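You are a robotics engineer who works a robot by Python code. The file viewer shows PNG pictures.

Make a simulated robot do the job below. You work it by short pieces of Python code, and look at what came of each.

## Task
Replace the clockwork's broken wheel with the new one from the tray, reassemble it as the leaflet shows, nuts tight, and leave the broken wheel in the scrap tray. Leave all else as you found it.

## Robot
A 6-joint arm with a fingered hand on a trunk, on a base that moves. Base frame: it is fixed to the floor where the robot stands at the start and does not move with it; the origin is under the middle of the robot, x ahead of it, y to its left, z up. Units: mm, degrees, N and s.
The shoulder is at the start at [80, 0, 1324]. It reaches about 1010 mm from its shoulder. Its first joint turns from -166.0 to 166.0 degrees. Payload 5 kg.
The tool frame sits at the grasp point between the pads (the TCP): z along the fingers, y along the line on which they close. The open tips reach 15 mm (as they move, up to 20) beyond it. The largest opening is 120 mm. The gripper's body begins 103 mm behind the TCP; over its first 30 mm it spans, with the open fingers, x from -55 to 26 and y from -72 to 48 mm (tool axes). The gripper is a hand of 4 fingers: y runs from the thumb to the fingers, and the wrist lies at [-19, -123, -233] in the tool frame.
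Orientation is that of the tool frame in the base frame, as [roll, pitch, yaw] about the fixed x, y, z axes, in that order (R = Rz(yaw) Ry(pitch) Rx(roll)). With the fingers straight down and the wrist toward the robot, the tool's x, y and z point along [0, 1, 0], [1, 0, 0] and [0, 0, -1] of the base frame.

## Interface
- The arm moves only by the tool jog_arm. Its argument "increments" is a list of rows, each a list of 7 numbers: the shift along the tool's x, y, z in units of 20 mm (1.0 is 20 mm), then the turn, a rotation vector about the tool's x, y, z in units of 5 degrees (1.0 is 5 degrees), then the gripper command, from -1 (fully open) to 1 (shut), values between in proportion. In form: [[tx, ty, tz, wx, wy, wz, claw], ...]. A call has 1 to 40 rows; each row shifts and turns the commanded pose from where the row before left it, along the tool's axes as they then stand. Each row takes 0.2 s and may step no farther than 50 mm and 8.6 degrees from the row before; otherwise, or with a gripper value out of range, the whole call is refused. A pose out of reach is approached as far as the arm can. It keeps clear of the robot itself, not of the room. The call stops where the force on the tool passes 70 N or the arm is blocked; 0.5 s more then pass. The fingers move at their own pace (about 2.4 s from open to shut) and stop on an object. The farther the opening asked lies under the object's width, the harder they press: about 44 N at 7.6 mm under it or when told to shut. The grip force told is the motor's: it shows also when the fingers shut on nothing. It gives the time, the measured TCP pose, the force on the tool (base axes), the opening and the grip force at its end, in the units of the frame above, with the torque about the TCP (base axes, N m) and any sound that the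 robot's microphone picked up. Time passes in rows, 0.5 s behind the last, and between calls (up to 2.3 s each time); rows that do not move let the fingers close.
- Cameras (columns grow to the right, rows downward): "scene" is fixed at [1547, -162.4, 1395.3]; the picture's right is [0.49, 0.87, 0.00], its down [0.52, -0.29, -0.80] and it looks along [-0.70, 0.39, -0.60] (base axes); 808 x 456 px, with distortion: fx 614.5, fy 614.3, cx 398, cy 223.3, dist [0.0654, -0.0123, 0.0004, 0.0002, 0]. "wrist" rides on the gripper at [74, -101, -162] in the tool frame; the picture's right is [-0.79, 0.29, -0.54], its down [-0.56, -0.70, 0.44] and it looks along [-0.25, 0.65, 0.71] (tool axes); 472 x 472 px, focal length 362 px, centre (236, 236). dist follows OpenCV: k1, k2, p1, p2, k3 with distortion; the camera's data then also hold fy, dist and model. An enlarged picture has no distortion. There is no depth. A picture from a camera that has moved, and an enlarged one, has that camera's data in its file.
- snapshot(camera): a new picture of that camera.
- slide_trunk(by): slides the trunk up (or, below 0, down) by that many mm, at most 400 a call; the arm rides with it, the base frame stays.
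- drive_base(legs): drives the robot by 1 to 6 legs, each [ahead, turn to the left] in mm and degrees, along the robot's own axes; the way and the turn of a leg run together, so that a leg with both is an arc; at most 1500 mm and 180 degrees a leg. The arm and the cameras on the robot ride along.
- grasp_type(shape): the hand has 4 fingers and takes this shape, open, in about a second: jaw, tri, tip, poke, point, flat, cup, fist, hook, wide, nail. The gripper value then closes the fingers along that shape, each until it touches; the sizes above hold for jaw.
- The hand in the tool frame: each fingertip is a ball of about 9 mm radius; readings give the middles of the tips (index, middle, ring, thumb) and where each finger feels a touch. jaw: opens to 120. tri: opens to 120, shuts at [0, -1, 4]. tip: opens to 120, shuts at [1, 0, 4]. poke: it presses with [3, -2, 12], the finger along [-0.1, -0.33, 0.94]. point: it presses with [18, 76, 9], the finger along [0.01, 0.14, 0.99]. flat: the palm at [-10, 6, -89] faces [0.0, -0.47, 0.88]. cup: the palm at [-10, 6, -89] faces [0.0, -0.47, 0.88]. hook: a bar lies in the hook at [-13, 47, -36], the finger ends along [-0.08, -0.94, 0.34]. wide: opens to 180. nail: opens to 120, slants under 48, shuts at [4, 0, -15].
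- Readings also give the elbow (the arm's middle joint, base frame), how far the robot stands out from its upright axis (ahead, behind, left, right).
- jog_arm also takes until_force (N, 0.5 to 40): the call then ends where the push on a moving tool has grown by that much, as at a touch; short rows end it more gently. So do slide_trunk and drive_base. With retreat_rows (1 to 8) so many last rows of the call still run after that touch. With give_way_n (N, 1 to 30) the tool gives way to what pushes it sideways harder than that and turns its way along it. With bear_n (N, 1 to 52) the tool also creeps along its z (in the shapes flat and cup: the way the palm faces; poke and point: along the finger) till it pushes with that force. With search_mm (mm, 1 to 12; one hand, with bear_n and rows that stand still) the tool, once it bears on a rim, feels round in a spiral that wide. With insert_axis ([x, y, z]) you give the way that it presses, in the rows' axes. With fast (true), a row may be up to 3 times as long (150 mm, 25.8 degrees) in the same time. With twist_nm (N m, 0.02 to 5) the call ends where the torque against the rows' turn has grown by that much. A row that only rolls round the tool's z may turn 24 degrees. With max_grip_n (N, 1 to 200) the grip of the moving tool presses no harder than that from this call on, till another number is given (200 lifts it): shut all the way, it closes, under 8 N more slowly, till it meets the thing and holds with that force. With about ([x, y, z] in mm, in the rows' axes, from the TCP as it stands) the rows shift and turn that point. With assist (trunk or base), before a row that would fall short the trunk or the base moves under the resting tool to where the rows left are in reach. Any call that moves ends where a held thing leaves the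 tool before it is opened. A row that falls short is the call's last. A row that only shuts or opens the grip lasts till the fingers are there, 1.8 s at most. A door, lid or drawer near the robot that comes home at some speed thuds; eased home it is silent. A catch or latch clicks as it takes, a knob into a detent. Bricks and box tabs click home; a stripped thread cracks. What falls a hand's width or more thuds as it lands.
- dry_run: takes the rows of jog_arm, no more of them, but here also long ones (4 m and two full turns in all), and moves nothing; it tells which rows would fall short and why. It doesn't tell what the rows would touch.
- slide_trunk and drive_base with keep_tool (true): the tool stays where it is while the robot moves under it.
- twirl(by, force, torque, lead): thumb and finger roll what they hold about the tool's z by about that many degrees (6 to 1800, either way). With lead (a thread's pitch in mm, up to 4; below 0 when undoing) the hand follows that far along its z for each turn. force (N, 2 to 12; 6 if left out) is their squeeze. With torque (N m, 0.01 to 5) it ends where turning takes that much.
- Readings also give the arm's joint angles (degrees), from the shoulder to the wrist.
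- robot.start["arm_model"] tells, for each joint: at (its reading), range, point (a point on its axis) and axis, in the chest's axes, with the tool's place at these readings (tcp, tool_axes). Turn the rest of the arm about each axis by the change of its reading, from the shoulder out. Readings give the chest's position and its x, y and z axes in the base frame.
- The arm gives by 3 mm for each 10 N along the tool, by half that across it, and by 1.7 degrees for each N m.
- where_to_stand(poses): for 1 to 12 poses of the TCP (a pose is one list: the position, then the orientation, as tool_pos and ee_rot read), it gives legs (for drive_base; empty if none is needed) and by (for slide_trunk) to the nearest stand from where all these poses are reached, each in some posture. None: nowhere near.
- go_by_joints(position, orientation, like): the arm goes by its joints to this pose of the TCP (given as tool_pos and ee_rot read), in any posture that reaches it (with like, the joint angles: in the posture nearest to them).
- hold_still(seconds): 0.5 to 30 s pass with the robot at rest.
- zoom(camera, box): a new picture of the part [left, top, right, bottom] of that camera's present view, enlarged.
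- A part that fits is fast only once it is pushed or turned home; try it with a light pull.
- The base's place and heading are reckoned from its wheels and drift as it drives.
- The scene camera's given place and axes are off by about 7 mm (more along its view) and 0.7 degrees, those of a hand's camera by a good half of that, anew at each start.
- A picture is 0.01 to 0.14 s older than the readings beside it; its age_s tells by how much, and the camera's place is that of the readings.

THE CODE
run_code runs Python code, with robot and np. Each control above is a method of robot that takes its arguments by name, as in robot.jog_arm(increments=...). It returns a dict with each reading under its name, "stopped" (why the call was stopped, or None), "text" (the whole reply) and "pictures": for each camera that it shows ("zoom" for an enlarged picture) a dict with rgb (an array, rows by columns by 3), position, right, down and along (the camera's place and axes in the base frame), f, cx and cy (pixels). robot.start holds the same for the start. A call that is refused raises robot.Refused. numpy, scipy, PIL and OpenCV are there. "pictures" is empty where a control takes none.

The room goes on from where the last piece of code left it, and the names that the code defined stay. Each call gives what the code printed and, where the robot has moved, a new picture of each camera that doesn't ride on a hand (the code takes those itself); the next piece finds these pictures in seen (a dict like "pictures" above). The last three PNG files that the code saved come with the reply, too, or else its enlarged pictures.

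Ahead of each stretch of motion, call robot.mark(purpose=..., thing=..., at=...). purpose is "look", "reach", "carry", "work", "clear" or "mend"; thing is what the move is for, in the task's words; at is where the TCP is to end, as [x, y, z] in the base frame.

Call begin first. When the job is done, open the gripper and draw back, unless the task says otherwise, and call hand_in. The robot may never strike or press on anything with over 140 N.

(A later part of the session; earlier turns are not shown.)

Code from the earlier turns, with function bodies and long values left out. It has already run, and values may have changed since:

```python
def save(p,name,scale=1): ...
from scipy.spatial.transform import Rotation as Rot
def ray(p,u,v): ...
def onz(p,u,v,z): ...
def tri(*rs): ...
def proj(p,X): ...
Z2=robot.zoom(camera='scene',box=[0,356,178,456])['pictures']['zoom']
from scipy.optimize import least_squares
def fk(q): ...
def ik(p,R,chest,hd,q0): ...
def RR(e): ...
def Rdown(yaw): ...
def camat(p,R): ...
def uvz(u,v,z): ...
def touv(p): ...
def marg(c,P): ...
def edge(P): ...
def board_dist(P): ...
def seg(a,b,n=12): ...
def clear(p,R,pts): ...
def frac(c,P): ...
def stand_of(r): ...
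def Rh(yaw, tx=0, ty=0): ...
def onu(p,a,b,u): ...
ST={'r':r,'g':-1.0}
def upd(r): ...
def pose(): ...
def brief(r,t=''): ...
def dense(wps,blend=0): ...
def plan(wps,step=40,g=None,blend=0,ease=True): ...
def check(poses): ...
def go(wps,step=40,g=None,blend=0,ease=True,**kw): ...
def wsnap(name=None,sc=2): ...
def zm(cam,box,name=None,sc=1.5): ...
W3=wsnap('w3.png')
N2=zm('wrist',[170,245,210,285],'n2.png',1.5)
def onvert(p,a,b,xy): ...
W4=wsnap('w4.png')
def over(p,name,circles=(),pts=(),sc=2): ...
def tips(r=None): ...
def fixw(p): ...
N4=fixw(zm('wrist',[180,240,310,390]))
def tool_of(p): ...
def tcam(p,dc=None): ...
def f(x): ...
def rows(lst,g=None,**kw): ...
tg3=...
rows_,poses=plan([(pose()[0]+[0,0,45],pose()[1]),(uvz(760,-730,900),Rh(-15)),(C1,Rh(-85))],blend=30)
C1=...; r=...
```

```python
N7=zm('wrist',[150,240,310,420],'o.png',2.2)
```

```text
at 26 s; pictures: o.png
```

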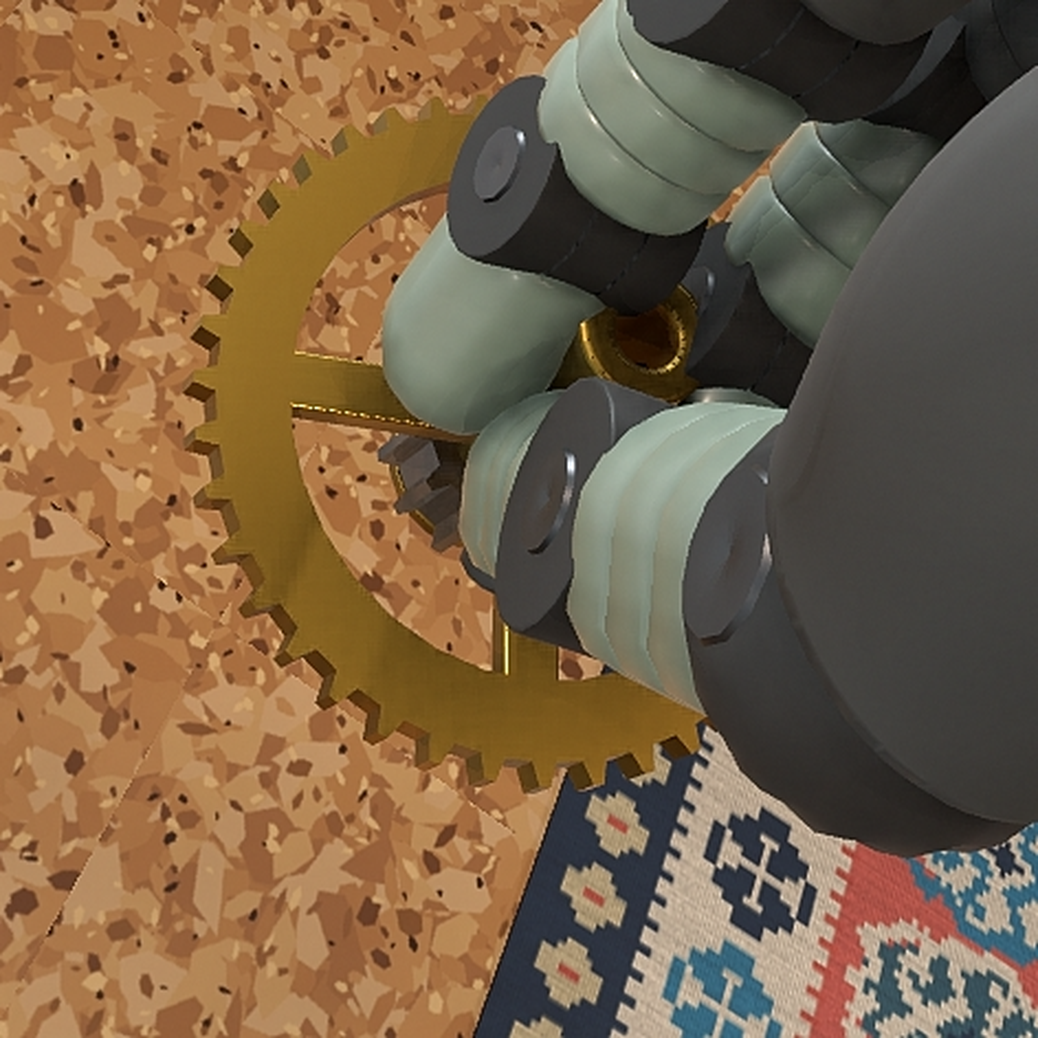

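```python
print('ledge',touv(onz(W3,228/2,538/2,757)),touv(onz(W3,175/2,618/2,757)))
M=uvz(790,-812,805)
robot.mark(purpose='mend',thing='new wheel',at=list(M))
rows_,poses=plan([(uvz(700,-818,850),Rh(-65)),(M,Rh(-60))],blend=30);check(poses[::3]+poses[-1:])
r=go([(uvz(700,-818,850),Rh(-65)),(M,Rh(-60))],blend=30,step=45,max_grip_n=11)
print(r['fingertips'],r.get('touch'))
N8=zm('wrist',[150,240,310,420],'o.png',2.2)
```

```text
ledge [ 789.8 -731.7  757. ] [ 738.4 -731.8  757. ]
err,clear,elbow,wrist [(0, 420, 139, -93), (0, 331, 129, -91), (0, 251, 115, -88), (0, 186, 98, -81), (0, 154, 73, -69), (0, 154, 69, -66)]
 stop: None | uvz [ 788.7 -813.   804.6] rot [-179.6, 0.5, 50.4] F [0.2, -0.6, 0.1] T [-0.01, 0.0, 0.03] w 0.0 gf 10.6
[[14.7, 7.5, 5.9], [-12.3, -1.9, 1.7], [-32.8, -4.8, -78.2], [-0.9, -4.3, 1.9]] [[7.2, 10.1, -4.2], [-6.0, 6.0, -2.4], None, [-2.7, 0.8, 1.4]]
at 29 s; pictures: scene, o.png
```

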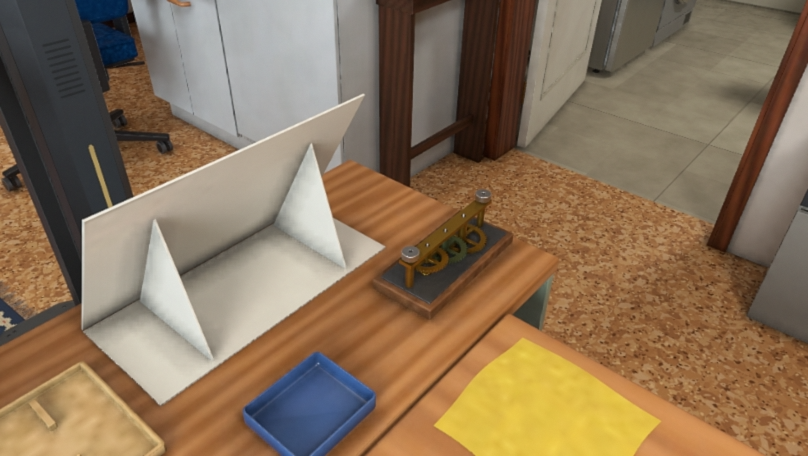

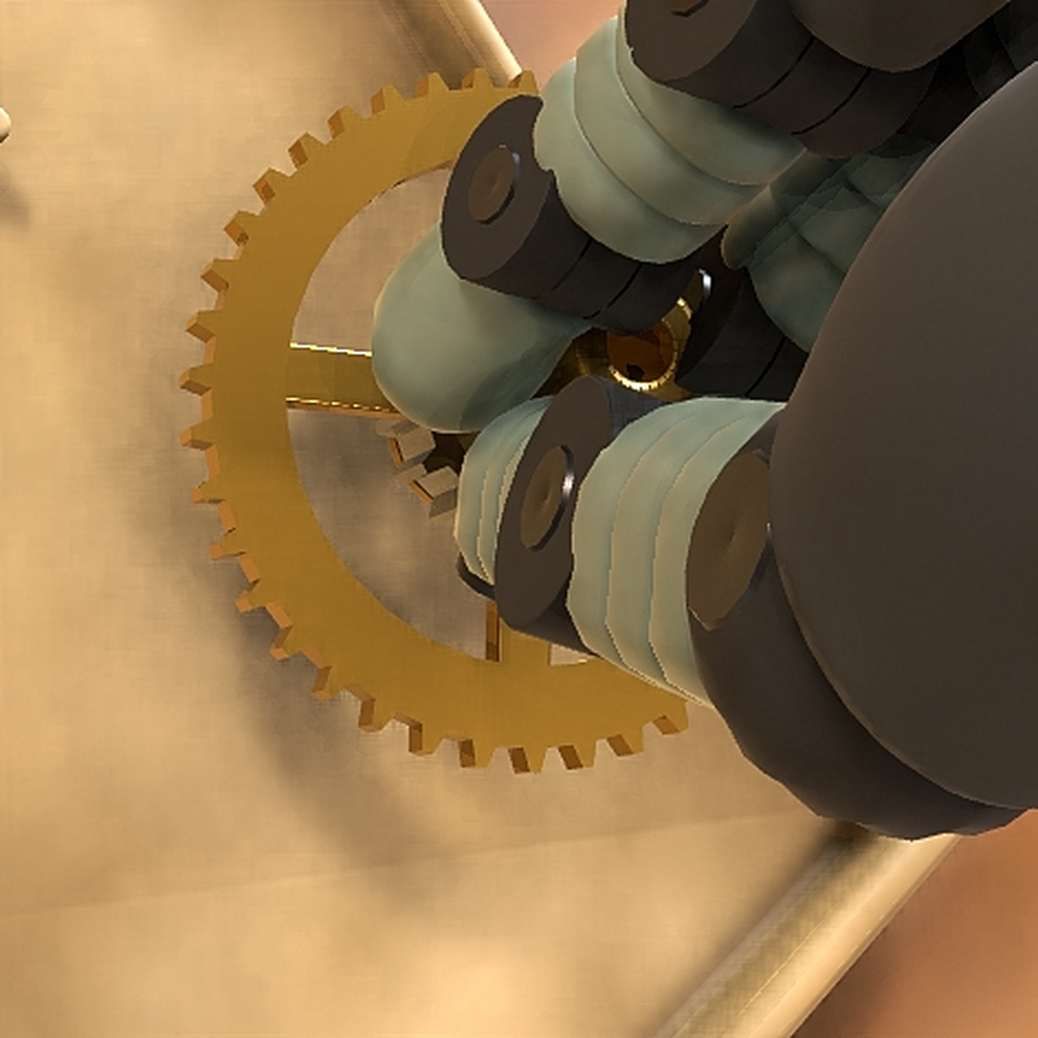

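```python
def axis_of(a,b): 
    v=np.array([np.tan(np.radians(a)),np.tan(np.radians(b)),1.]);return v/np.linalg.norm(v)
def circ_res(c,px,C,ax,rad):
    out=[]
    for a,b in px:
        o,d=ray(c,a,b);X=o+d*((C-o)@ax)/(d@ax);out.append(np.linalg.norm(X-C)-rad)
    return np.array(out)
def fitwheel(c,rim,topc,ri,h,x0=(0,2,-7,0,0),wt=1):
    def f(x):
        ax=axis_of(*x[3:5]);T=x[:3]
        o,d=ray(c,*topc)
        return np.r_[circ_res(c,rim,T+h*ax,ax,ri),wt*np.cross(T-o,d)]
    s=least_squares(f,np.array(x0,float));return s.x,s.fun
rim4=np.array([(117,397),(88,455),(72,560),(80,660),(110,740),(150,795),(210,850),(200,315),(290,287),(617,640),(612,712)])/2.2
c=tcam(N4)
def f(x):
    T=onz(c,537/2.2,495/2.2,-6.3);return circ_res(c,rim4,T+x[1]*np.array([0,0,1.]),np.array([0,0,1.]),x[0])
s=least_squares(f,[27,28]);print(s.x,s.fun);RI,HH=s.x
print(fitwheel(c,rim4,(537/2.2,495/2.2),RI,HH))
rim8=np.array([(445,163),(395,185),(340,235),(305,295),(289,345),(286,405),(297,480),(330,550),(380,610),(440,648),(497,662),(550,665),(585,660)])/2.2
print(fitwheel(tcam(N8),rim8,(640/2.2,345/2.2),RI,HH))
```

```text
[27.3 27.1] [-0.3 -0.2 -0.2  0.3  0.5  0.1 -0.3 -0.1  0.1  0.   0.1]
(array([ 0.8,  2.6, -6. , -0.2,  0.4]), array([-0.2, -0.1, -0.2,  0.3,  0.4,  0. , -0.4, -0.1,  0.1, -0.1,  0. ,
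       -0.2, -0.1, -0. ]))
(array([ 0.9, 10.3, -5.9, -5.5, 10.2]), array([ 0.1,  0. , -0.2, -0.2, -0.1, -0.2,  0.1,  0.2,  0.3,  0.2, -0.2,
       -0.2, -0.1, -0.2,  0. , -0.1]))
at 29 s; pictures: none, as the robot has not moved
```

```python
W5=wsnap('w5.png')
PG=zm('wrist',[125,240,175,290],'o.png',1.5)
print(touv(onz(fixw(N2),380/1.5,298/1.5,760.5)),tri(ray(fixw(W3),76/2,322/2),ray(fixw(W4),103/2,525/2)))
```

```text
[ 852.2 -798.1  760.5] (array([1004.5, -268.1,  760.3]), [0.0, 0.0])
at 29 s; pictures: w5.png, o.png
```

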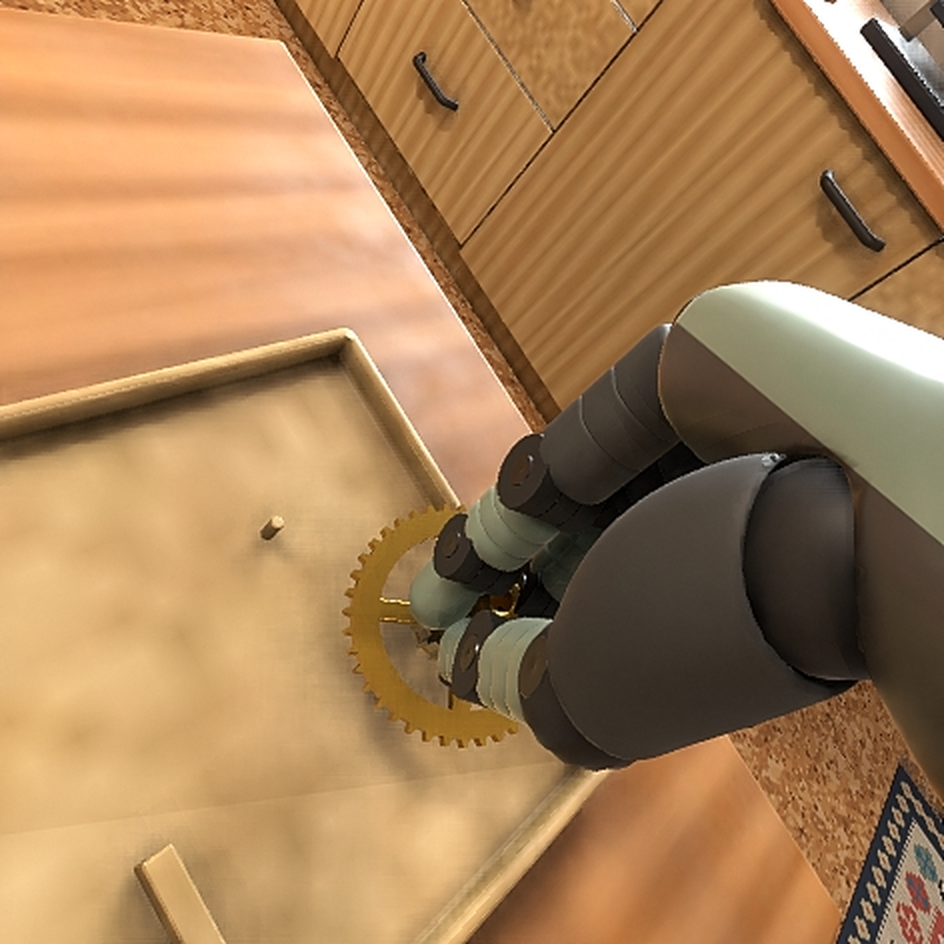

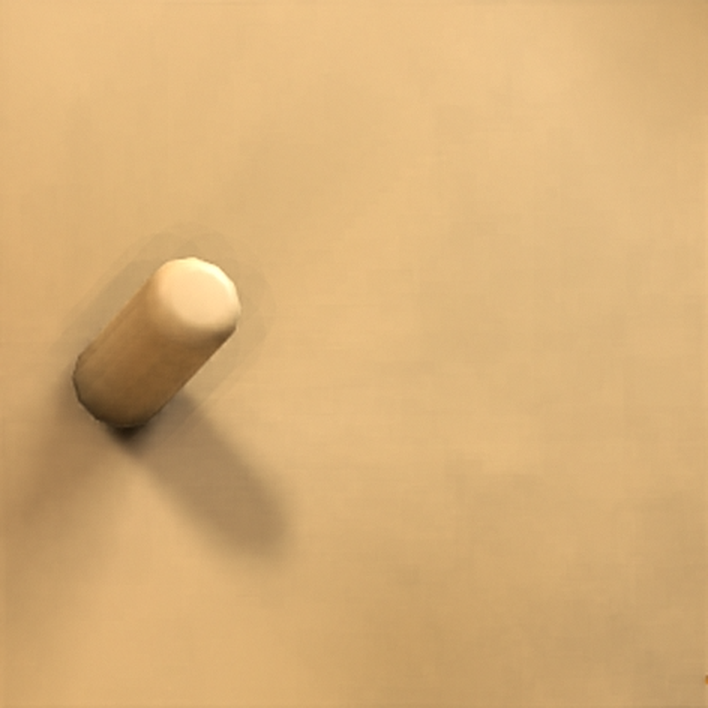

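```python
pg,e=tri(ray(fixw(N2),381/1.5,296/1.5),ray(fixw(PG),199/1.5,294/1.5));print(touv(pg),e,touv(onvert(fixw(PG),118/1.5,385/1.5,pg)))
x,_=fitwheel(tcam(N8),rim8,(640/2.2,345/2.2),RI,HH);ax=axis_of(*x[3:5]);foot=x[:3]+49.5*ax
def upright(R,ax):
    w=R@ax;k=np.cross(w,[0,0,-1]);a=np.arcsin(np.linalg.norm(k))
    return Rot.from_rotvec(k/max(np.linalg.norm(k),1e-9)*a).as_matrix()@R
Ru=upright(Rh(-45),ax);Pu=pg+[0,0,20]-Ru@foot
print(touv(Pu));check([(Pu,Ru),(Pu-[0,0,32],Ru)])
robot.mark(purpose='mend',thing='new wheel',at=list(Pu-[0,0,32]))
r=go([(pose()[0]*.7+Pu*.3+[0,0,12],Rh(-56)),(Pu,Ru)],step=22,blend=12)
print(r['fingertips'],r.get('touch'))
N9=zm('wrist',[150,240,310,420],'o.png',2.2)
```

```text
[ 851.3 -798.2  763. ] [0.8, 0.8] [ 851.3 -798.2  754. ]
[ 843.1 -790.6  828.4]
err,clear,elbow,wrist [(0, 168, 57, -68), (0, 169, 50, -62)]
 stop: None | uvz [ 843.8 -789.6  829.4] rot [-170.2, -5.8, 64.4] F [-0.6, -0.8, -1.3] T [0.04, 0.0, 0.0] w 0.0 gf 11.2
[[13.2, 5.3, 5.1], [-12.3, -1.9, 1.7], [-32.8, -4.8, -78.2], [0.3, -3.7, 2.3]] [[7.5, 10.2, -3.1], [-5.3, 7.2, -1.7], None, [-1.1, 2.0, 1.1]]
at 31 s; pictures: scene, o.png
```

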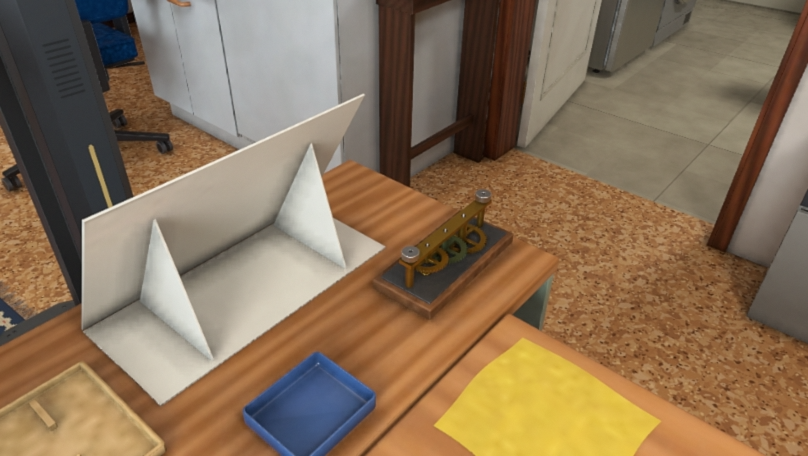

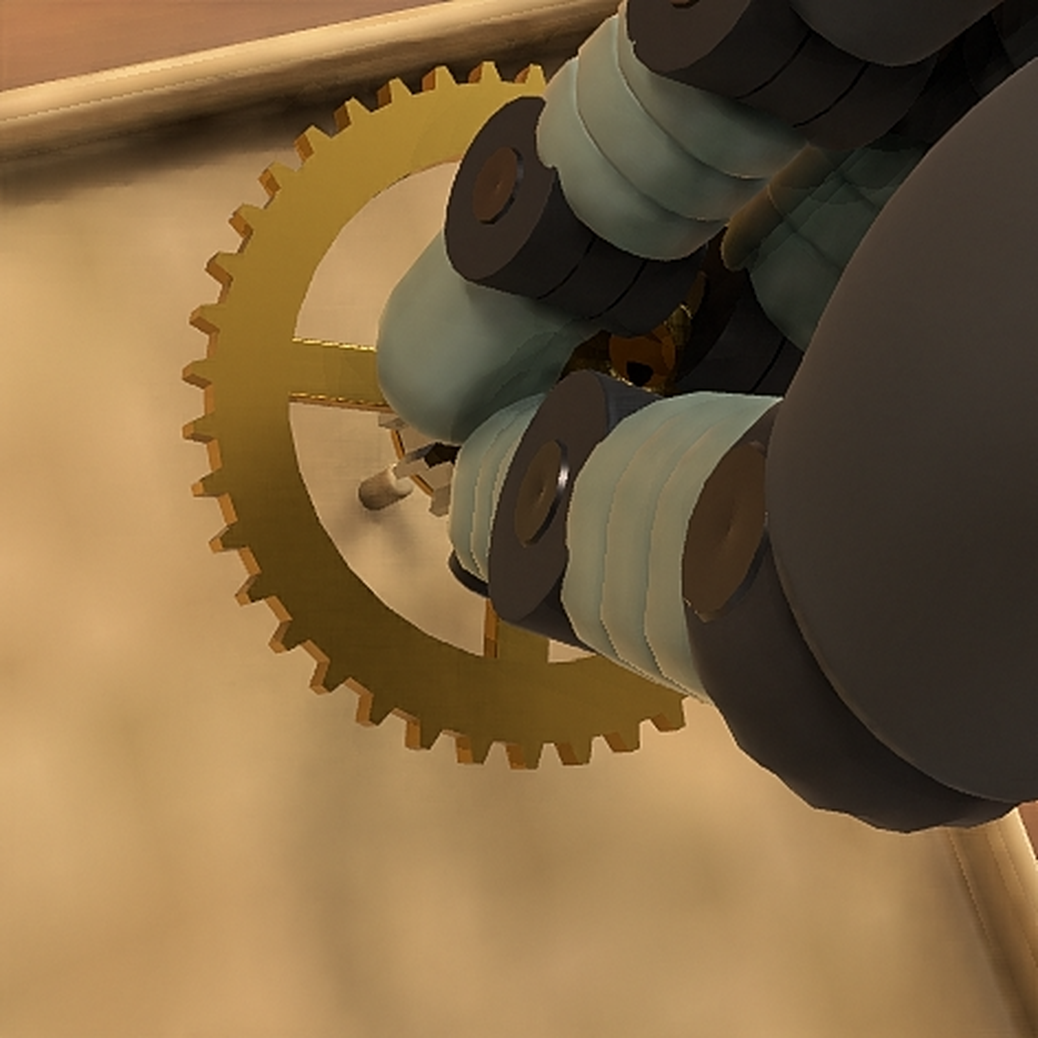

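```python
rim9=np.array([(455,160),(398,182),(343,230),(308,290),(292,340),(289,400),(300,476),(333,546),(383,606),(442,644),(497,657),(550,662),(590,656)])/2.2
x,res=fitwheel(tcam(N9),rim9,(644/2.2,344/2.2),RI,HH);print(x,res);ax=axis_of(*x[3:5]);foot=x[:3]+49.5*ax
c=tcam(N9)
print([ (proj(c,foot+k*ax)*2.2).round() for k in (0,10,20,30)])
p_,R_=pose();print('peg in tool',R_.T@(pg-p_),'foot',foot,'down',R_.T@[0,0,-1],np.round(ax,3).tolist())
pw=onz(fixw(N9),376/2.2,496/2.2,752.5);print(touv(pw))
print(tri(ray(fixw(PG),118/1.5,385/1.5),ray(fixw(N9),376/2.2,496/2.2),ray(fixw(N2),317/1.5,350/1.5)))
N10=zm('wrist',[195,300,240,345],'o2.png',1.5)
```

```text
[ 0.2 11.2 -5.3 -4.5  9.8] [ 0.   0.1 -0.1 -0.2 -0.  -0.2  0.1  0.1  0.3  0.2 -0.3 -0.1 -0.  -0.1
  0.  -0.1]
[array([450., 435.]), array([419., 450.]), array([389., 463.]), array([362., 476.])]
peg in tool [-7.4 22.4 63.1] foot [-3.7 19.6 43.3] down [-0.1  0.2  1. ] [-0.078, 0.17, 0.982]
[ 849.4 -799.1  752.5]
(array([1071.1, -458.7,  755.1]), [1.1, 0.9, 0.7])
at 31 s; pictures: o2.png
```

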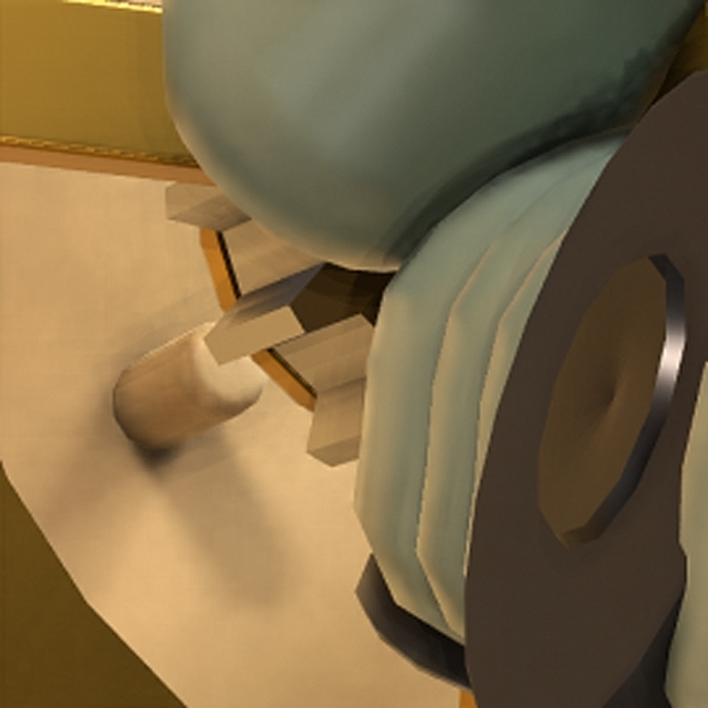

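```python
c=tcam(N10)
print('foot edge radius',circ_res(c,np.array([(199,232),(222,305),(262,366),(308,411)])/1.5,foot,ax,0))
o,d=ray(c,234/1.5,364/1.5)
for k in (18,20,22):
    Cc=foot+k*ax;X=o+d*((Cc-o)@ax)/(d@ax);print(k,X-Cc)
dn=R_.T@np.array([0,0,-1.]);gap=(p_+R_@foot)[2]-762.5;print(gap)
Cc=foot+gap*dn;X=o+d*((Cc-o)@dn)/(d@dn);corr=X-Cc;print(corr)
```

```text
foot edge radius [7.5 7.1 7.1 7.7]
18 [-2.  -1.6  0.1]
20 [-2.5 -1.  -0. ]
22 [-3.1 -0.3 -0.2]
20.717906270767116
[-2.2 -0.8 -0.1]
at 31 s; pictures: none, as the robot has not moved
```

```python
z0=pose()[0][2]
r=rows([corr+dn*7,dn*7]+[dn*3]*8,until_force=3)
print(z0-r['tool_pos'][2],r['fingertips'],r.get('touch'))
N11=zm('wrist',[150,240,310,420],'o.png',2.2)
```

```text
stop: None | uvz [ 841.6 -791.9  793.1] rot [-170.3, -5.9, 64.3] F [0.3, 0.3, 1.2] T [0.02, 0.0, 0.0] w 0.0 gf 10.9
36.299999999999955 [[13.2, 5.3, 5.1], [-11.6, -2.4, 1.4], [-32.8, -4.8, -78.2], [0.3, -3.7, 2.3]] [[6.6, 8.7, -2.9], [-6.0, 6.7, -2.1], None, [-2.1, 1.0, 1.2]]
at 33 s; pictures: scene, o.png
```

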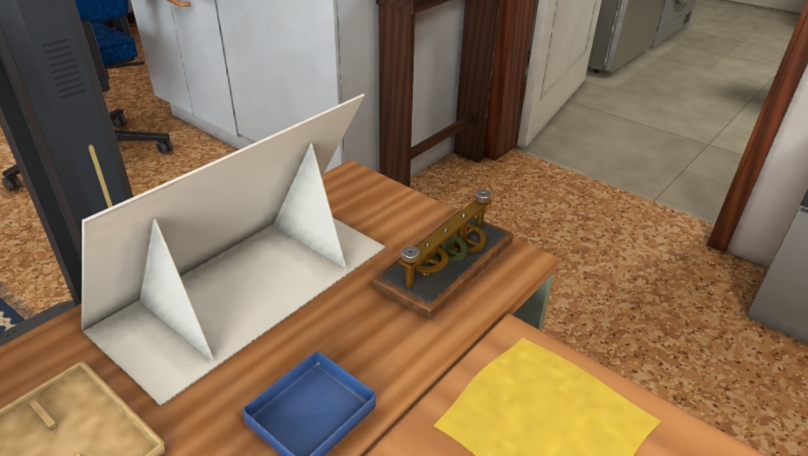

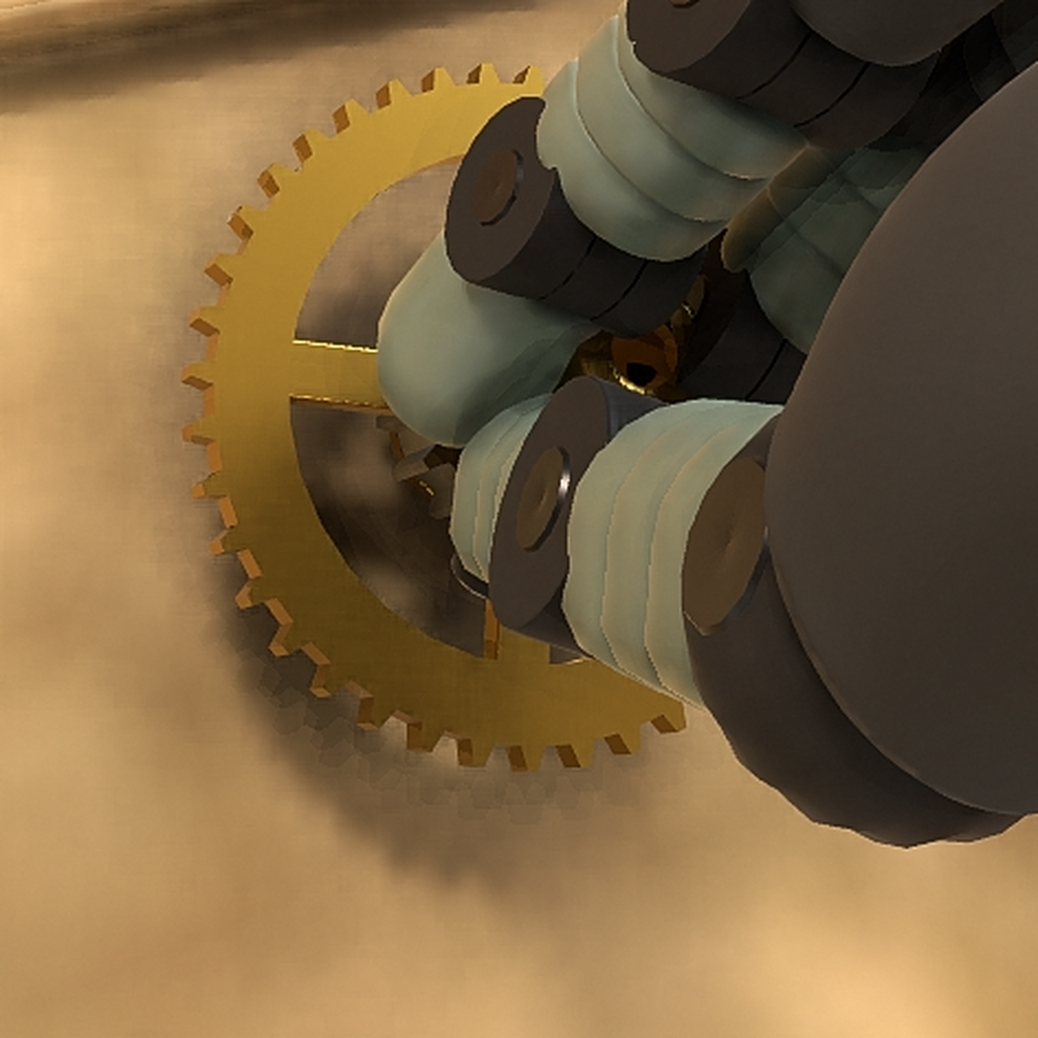

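```python
r=rows([(0,0,0)],g=0.25);print(r['fingertips'],r.get('touch'))
N12=zm('wrist',[150,240,310,420],'o.png',2.2)
```

```text
stop: None | uvz [ 841.3 -792.5  795.2] rot [-170.6, -5.8, 64.3] F [-2.9, 0.1, 9.0] T [-0.11, -0.15, 0.01] w 55.8 gf 0.1
[[10.9, 40.0, 4.9], [-12.6, 38.5, 2.9], [-32.9, -8.1, -66.8], [0.1, -33.0, 2.7]] [[4.9, 44.5, 1.3], [-8.0, 40.2, 5.0], None, None]
at 36 s; pictures: scene, o.png
```

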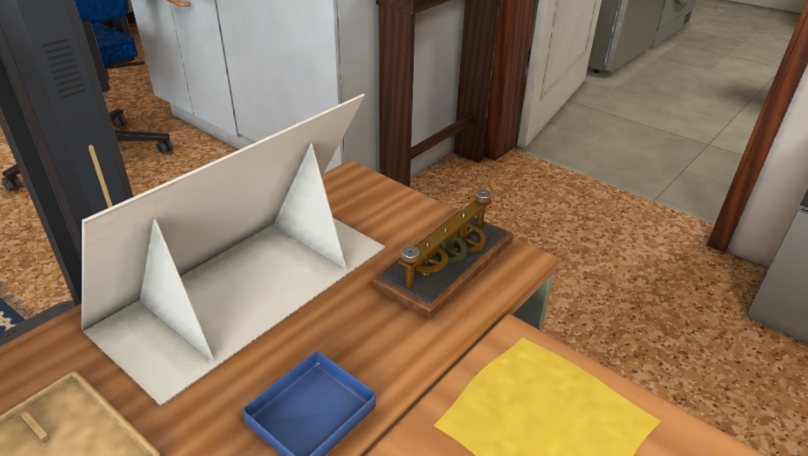

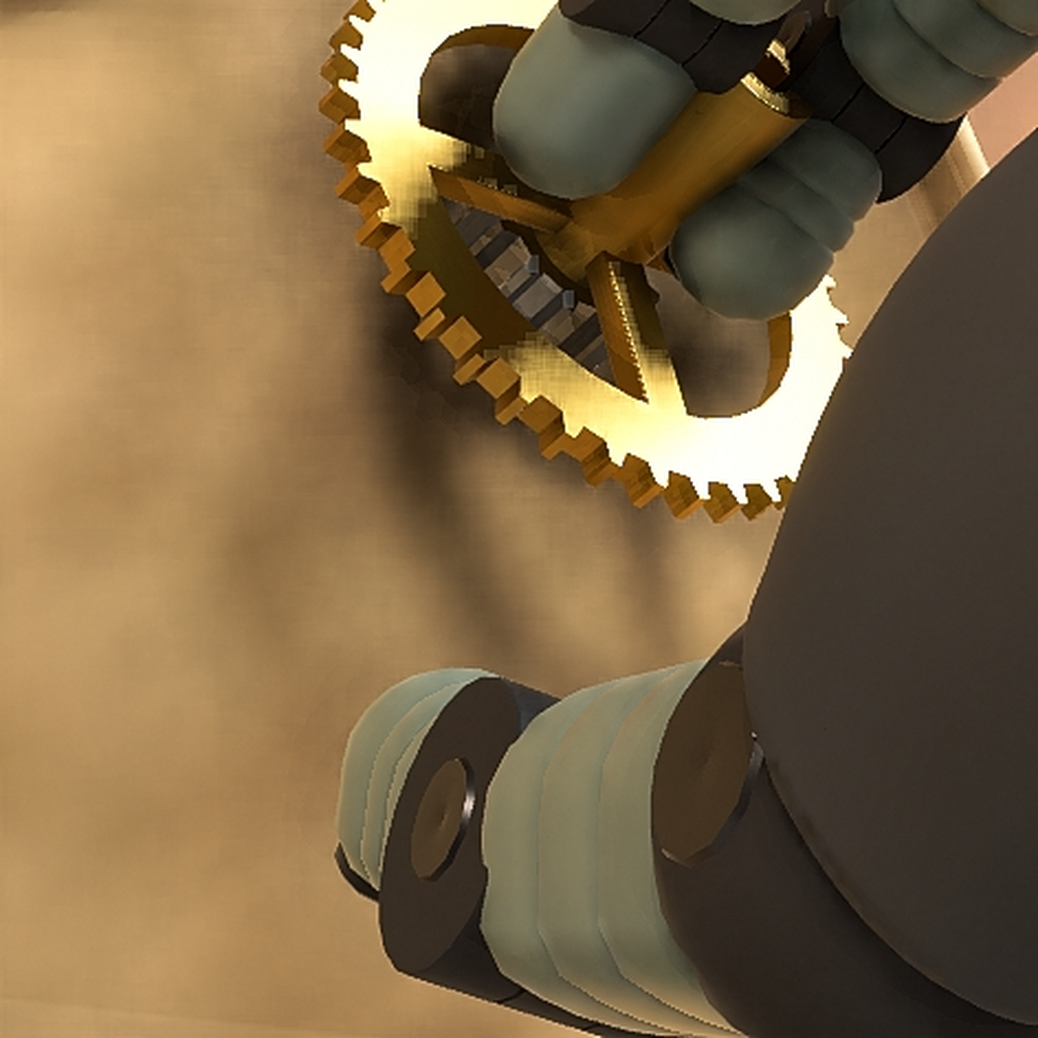

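```python
W6=wsnap('w6.png')
N13=zm('wrist',[180,190,320,350],'o.png',2.2)
Z6=zm('scene',[0,356,178,456],'z6.png',1)
print(r['text'])
```

```text
time: 35.3
tool_pos: [1061.3, -457.0, 795.2]
ee_rot: [-170.6, -5.8, 64.3]
wrist_force: [-2.9, 0.1, 9.0]
mean force: [-1.64, 1.02, 4.14]
ft_torque: [-0.11, -0.15, 0.01]
width: 55.8
finger_force: 0.1
shape: tri
fingertips: [[10.9, 40.0, 4.9], [-12.6, 38.5, 2.9], [-32.9, -8.1, -66.8], [0.1, -33.0, 2.7]]
touch: [[4.9, 44.5, 1.3], [-8.0, 40.2, 5.0], -, -]
joint angles: [-63.5, 37.6, 0.0, 51.5, -4.4, -61.2, 21.7]
elbow: [633.1, -422.4, 1085.7]
joints allow a turn about the tool's z of: [40.0, -50.0]
trunk travel left (down, up): [-662.0, 178.0]
robot x, y, heading: [330.0, -313.2, -69.8]
stands out: [470.0, 296.0, 710.0, 338.0]
chest position: [325.6, -315.6, 1383.7]
chest axes: [[0.3419, -0.9397, 0.0007], [0.9397, 0.3419, 0.0009], [-0.0011, 0.0003, 1.0]]
at 36 s; pictures: w6.png, o.png, z6.png
```

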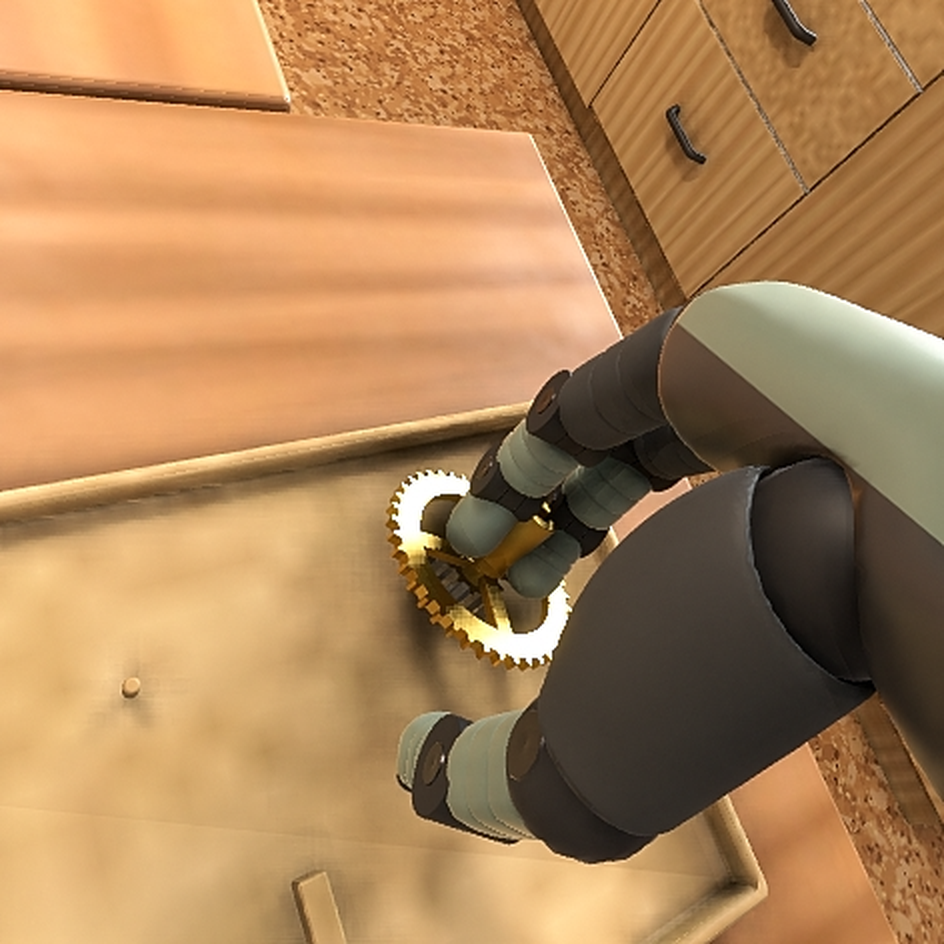

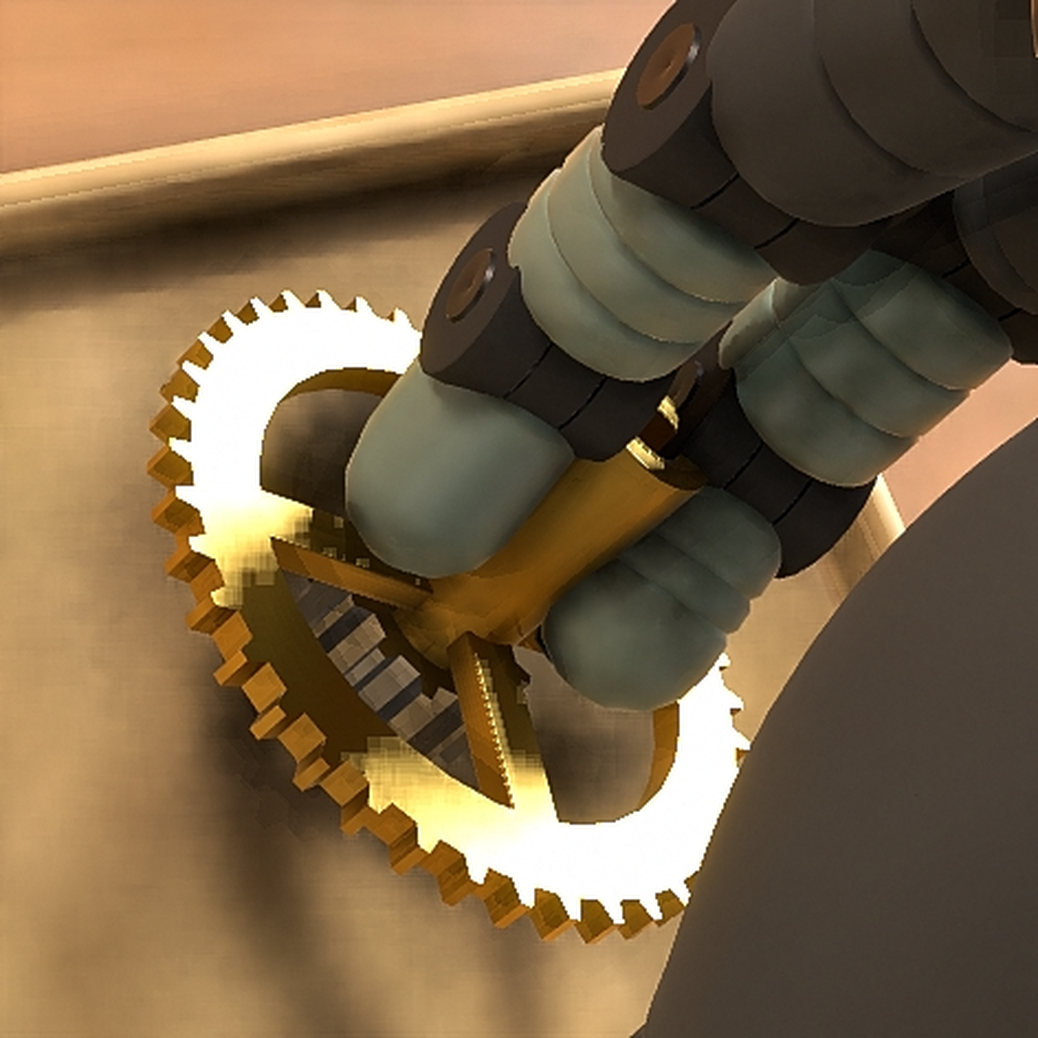

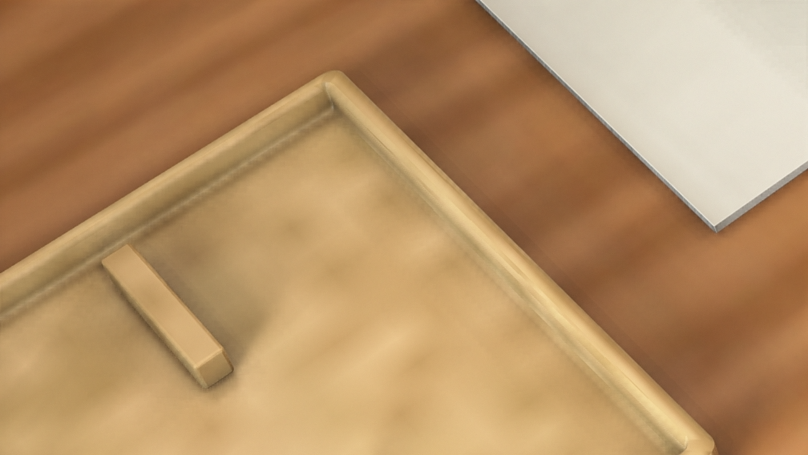

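```python
for n,a,b in [('corner',(365,34),(333,76)),('corner2',(728,398),(706,443)),('ledge',(240,303),(205,357))]:
    print(n,touv(onz(Z2,*a,758)),touv(onz(Z6,*b,758)))
rim13=np.array([(385,370),(335,368),(290,388),(264,425),(260,485),(273,540),(300,610),(345,678),(400,738),(460,782),(512,807),(560,823),(610,820),(650,800),(677,750),(678,705)])/2.2
x,res=fitwheel(tcam(N13),rim13,(640/2.2,425/2.2),RI,HH,x0=(0,45,-5,0,-20),wt=0.3);print(x,res);ax=axis_of(*x[3:5]);foot=x[:3]+49.5*ax
p_,R_=pose();print('top',touv(p_+R_@x[:3]),'foot',touv(p_+R_@foot),foot,'axis world',touv(R_@ax).round(2).tolist(),np.degrees(np.arccos(-(R_@ax)[2])))
pm=onz(fixw(W6),132/2,686/2,761);print('mid peg',touv(pm))
print('far wall',touv(onz(fixw(W6),0,497/2,760)),touv(onz(fixw(W6),520/2,410/2,760)))
```

```text
corner [ 723.  -533.1  758. ] [ 731.  -546.9  758. ]
corner2 [ 910.9 -532.2  758. ] [ 918.1 -543.2  758. ]
ledge [ 786.6 -600.7  758. ] [ 796.1 -614.6  758. ]
[ -2.2  45.4  -7.8   1.6 -17.2] [-0.1  0.   0.1  0.2 -0.1 -0.4  0.   0.1  0.2  0.  -0.2  0.1 -0.1  0.
  0.1 -0.1  0.3  0.4 -0.2]
top [ 871.9 -827.1  795.2] foot [ 860.6 -807.2  751.3] [-0.9 30.8 39.5] axis world [-0.23, 0.4, -0.89] 27.54001525361881
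mid peg [ 863.1 -709.5  761. ]
far wall [ 922.9 -688.5  760. ] [ 922.8 -862.9  760. ]
at 36 s; pictures: none, as the robot has not moved
```

```python
robot.mark(purpose='mend',thing='new wheel',at=list(p_+uvz(-7,11.5,2.5)))
d=R_.T@uvz(-7,11.5,2.5)
r=rows([d/3]*3);print(r['fingertips'],r.get('touch'))
N14=zm('wrist',[180,190,320,350],'o.png',2.2)
```

```text
stop: None | uvz [ 835.4 -782.5  795.9] rot [-170.9, -5.8, 64.2] F [2.6, -2.0, 4.5] T [-0.14, -0.27, -0.07] w 45.1 gf 0.0
[[13.2, 31.4, 5.0], [-11.0, 33.2, 6.1], [-33.3, -8.0, -65.8], [0.1, -33.0, 2.7]] [[7.8, 33.7, 12.2], [-6.1, 36.6, 2.3], None, None]
at 37 s; pictures: scene, o.png
```

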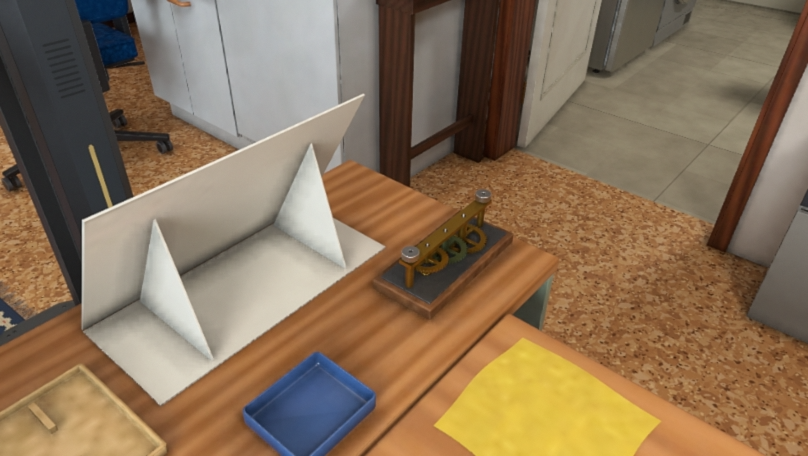

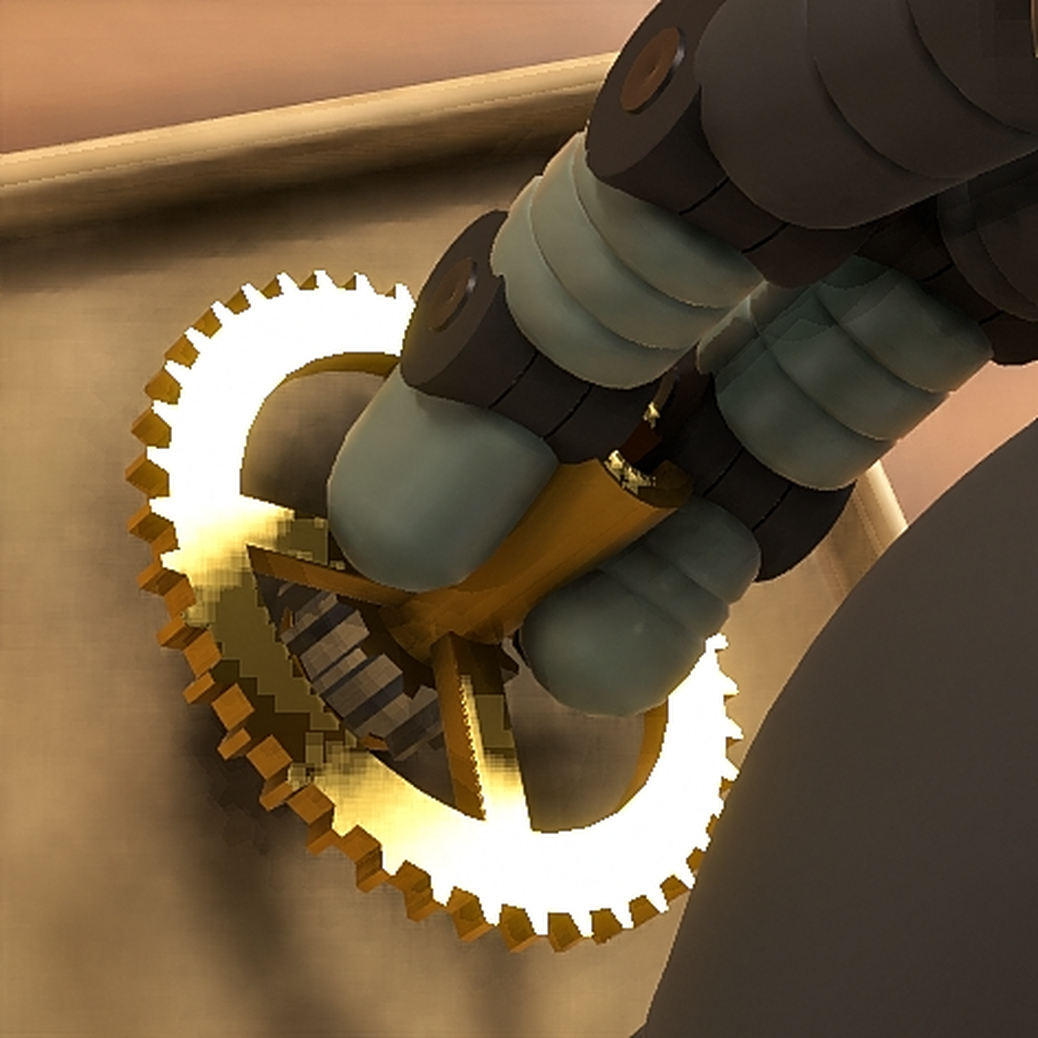

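```python
rim14=np.array([(385,353),(330,353),(285,378),(252,420),(240,492),(248,545),(270,615),(310,690),(365,752),(425,797),(484,820),(533,830),(590,828),(635,800),(662,750),(668,700)])/2.2
x,res=fitwheel(tcam(N14),rim14,(628/2.2,440/2.2),RI,HH,x0=(0,45,-5,0,-20),wt=0.3);ax=axis_of(*x[3:5]);foot=x[:3]+49.5*ax
p_,R_=pose();print(x,'top',touv(p_+R_@x[:3]),'foot',touv(p_+R_@foot),np.degrees(np.arccos(-(R_@ax)[2])))
r=upd(robot.grasp_type(shape='tip'));ST['g']=-1;brief(r);print(r['fingertips'],r.get('touch'))
W7=wsnap('w7.png')
N15=zm('wrist',[170,190,330,370],'o.png',2.2)
```

```text
[ -0.8  41.9  -8.4   1.5 -10.5] top [ 864.5 -813.7  797.5] foot [ 857.2 -797.7  751.3] 20.869222633382595
 stop: None | uvz [ 834.3 -780.6  793.5] rot [-170.2, -5.8, 64.4] F [-0.9, 1.3, 0.8] T [0.03, 0.03, 0.04] w 115.3 gf 0.0
[[1.6, 66.3, 3.9], [-11.7, -4.7, -53.7], [-33.3, -8.0, -65.8], [1.2, -69.8, 1.6]] [[-3.3, 74.4, 6.3], None, None, None]
at 39 s; pictures: scene, w7.png, o.png
```

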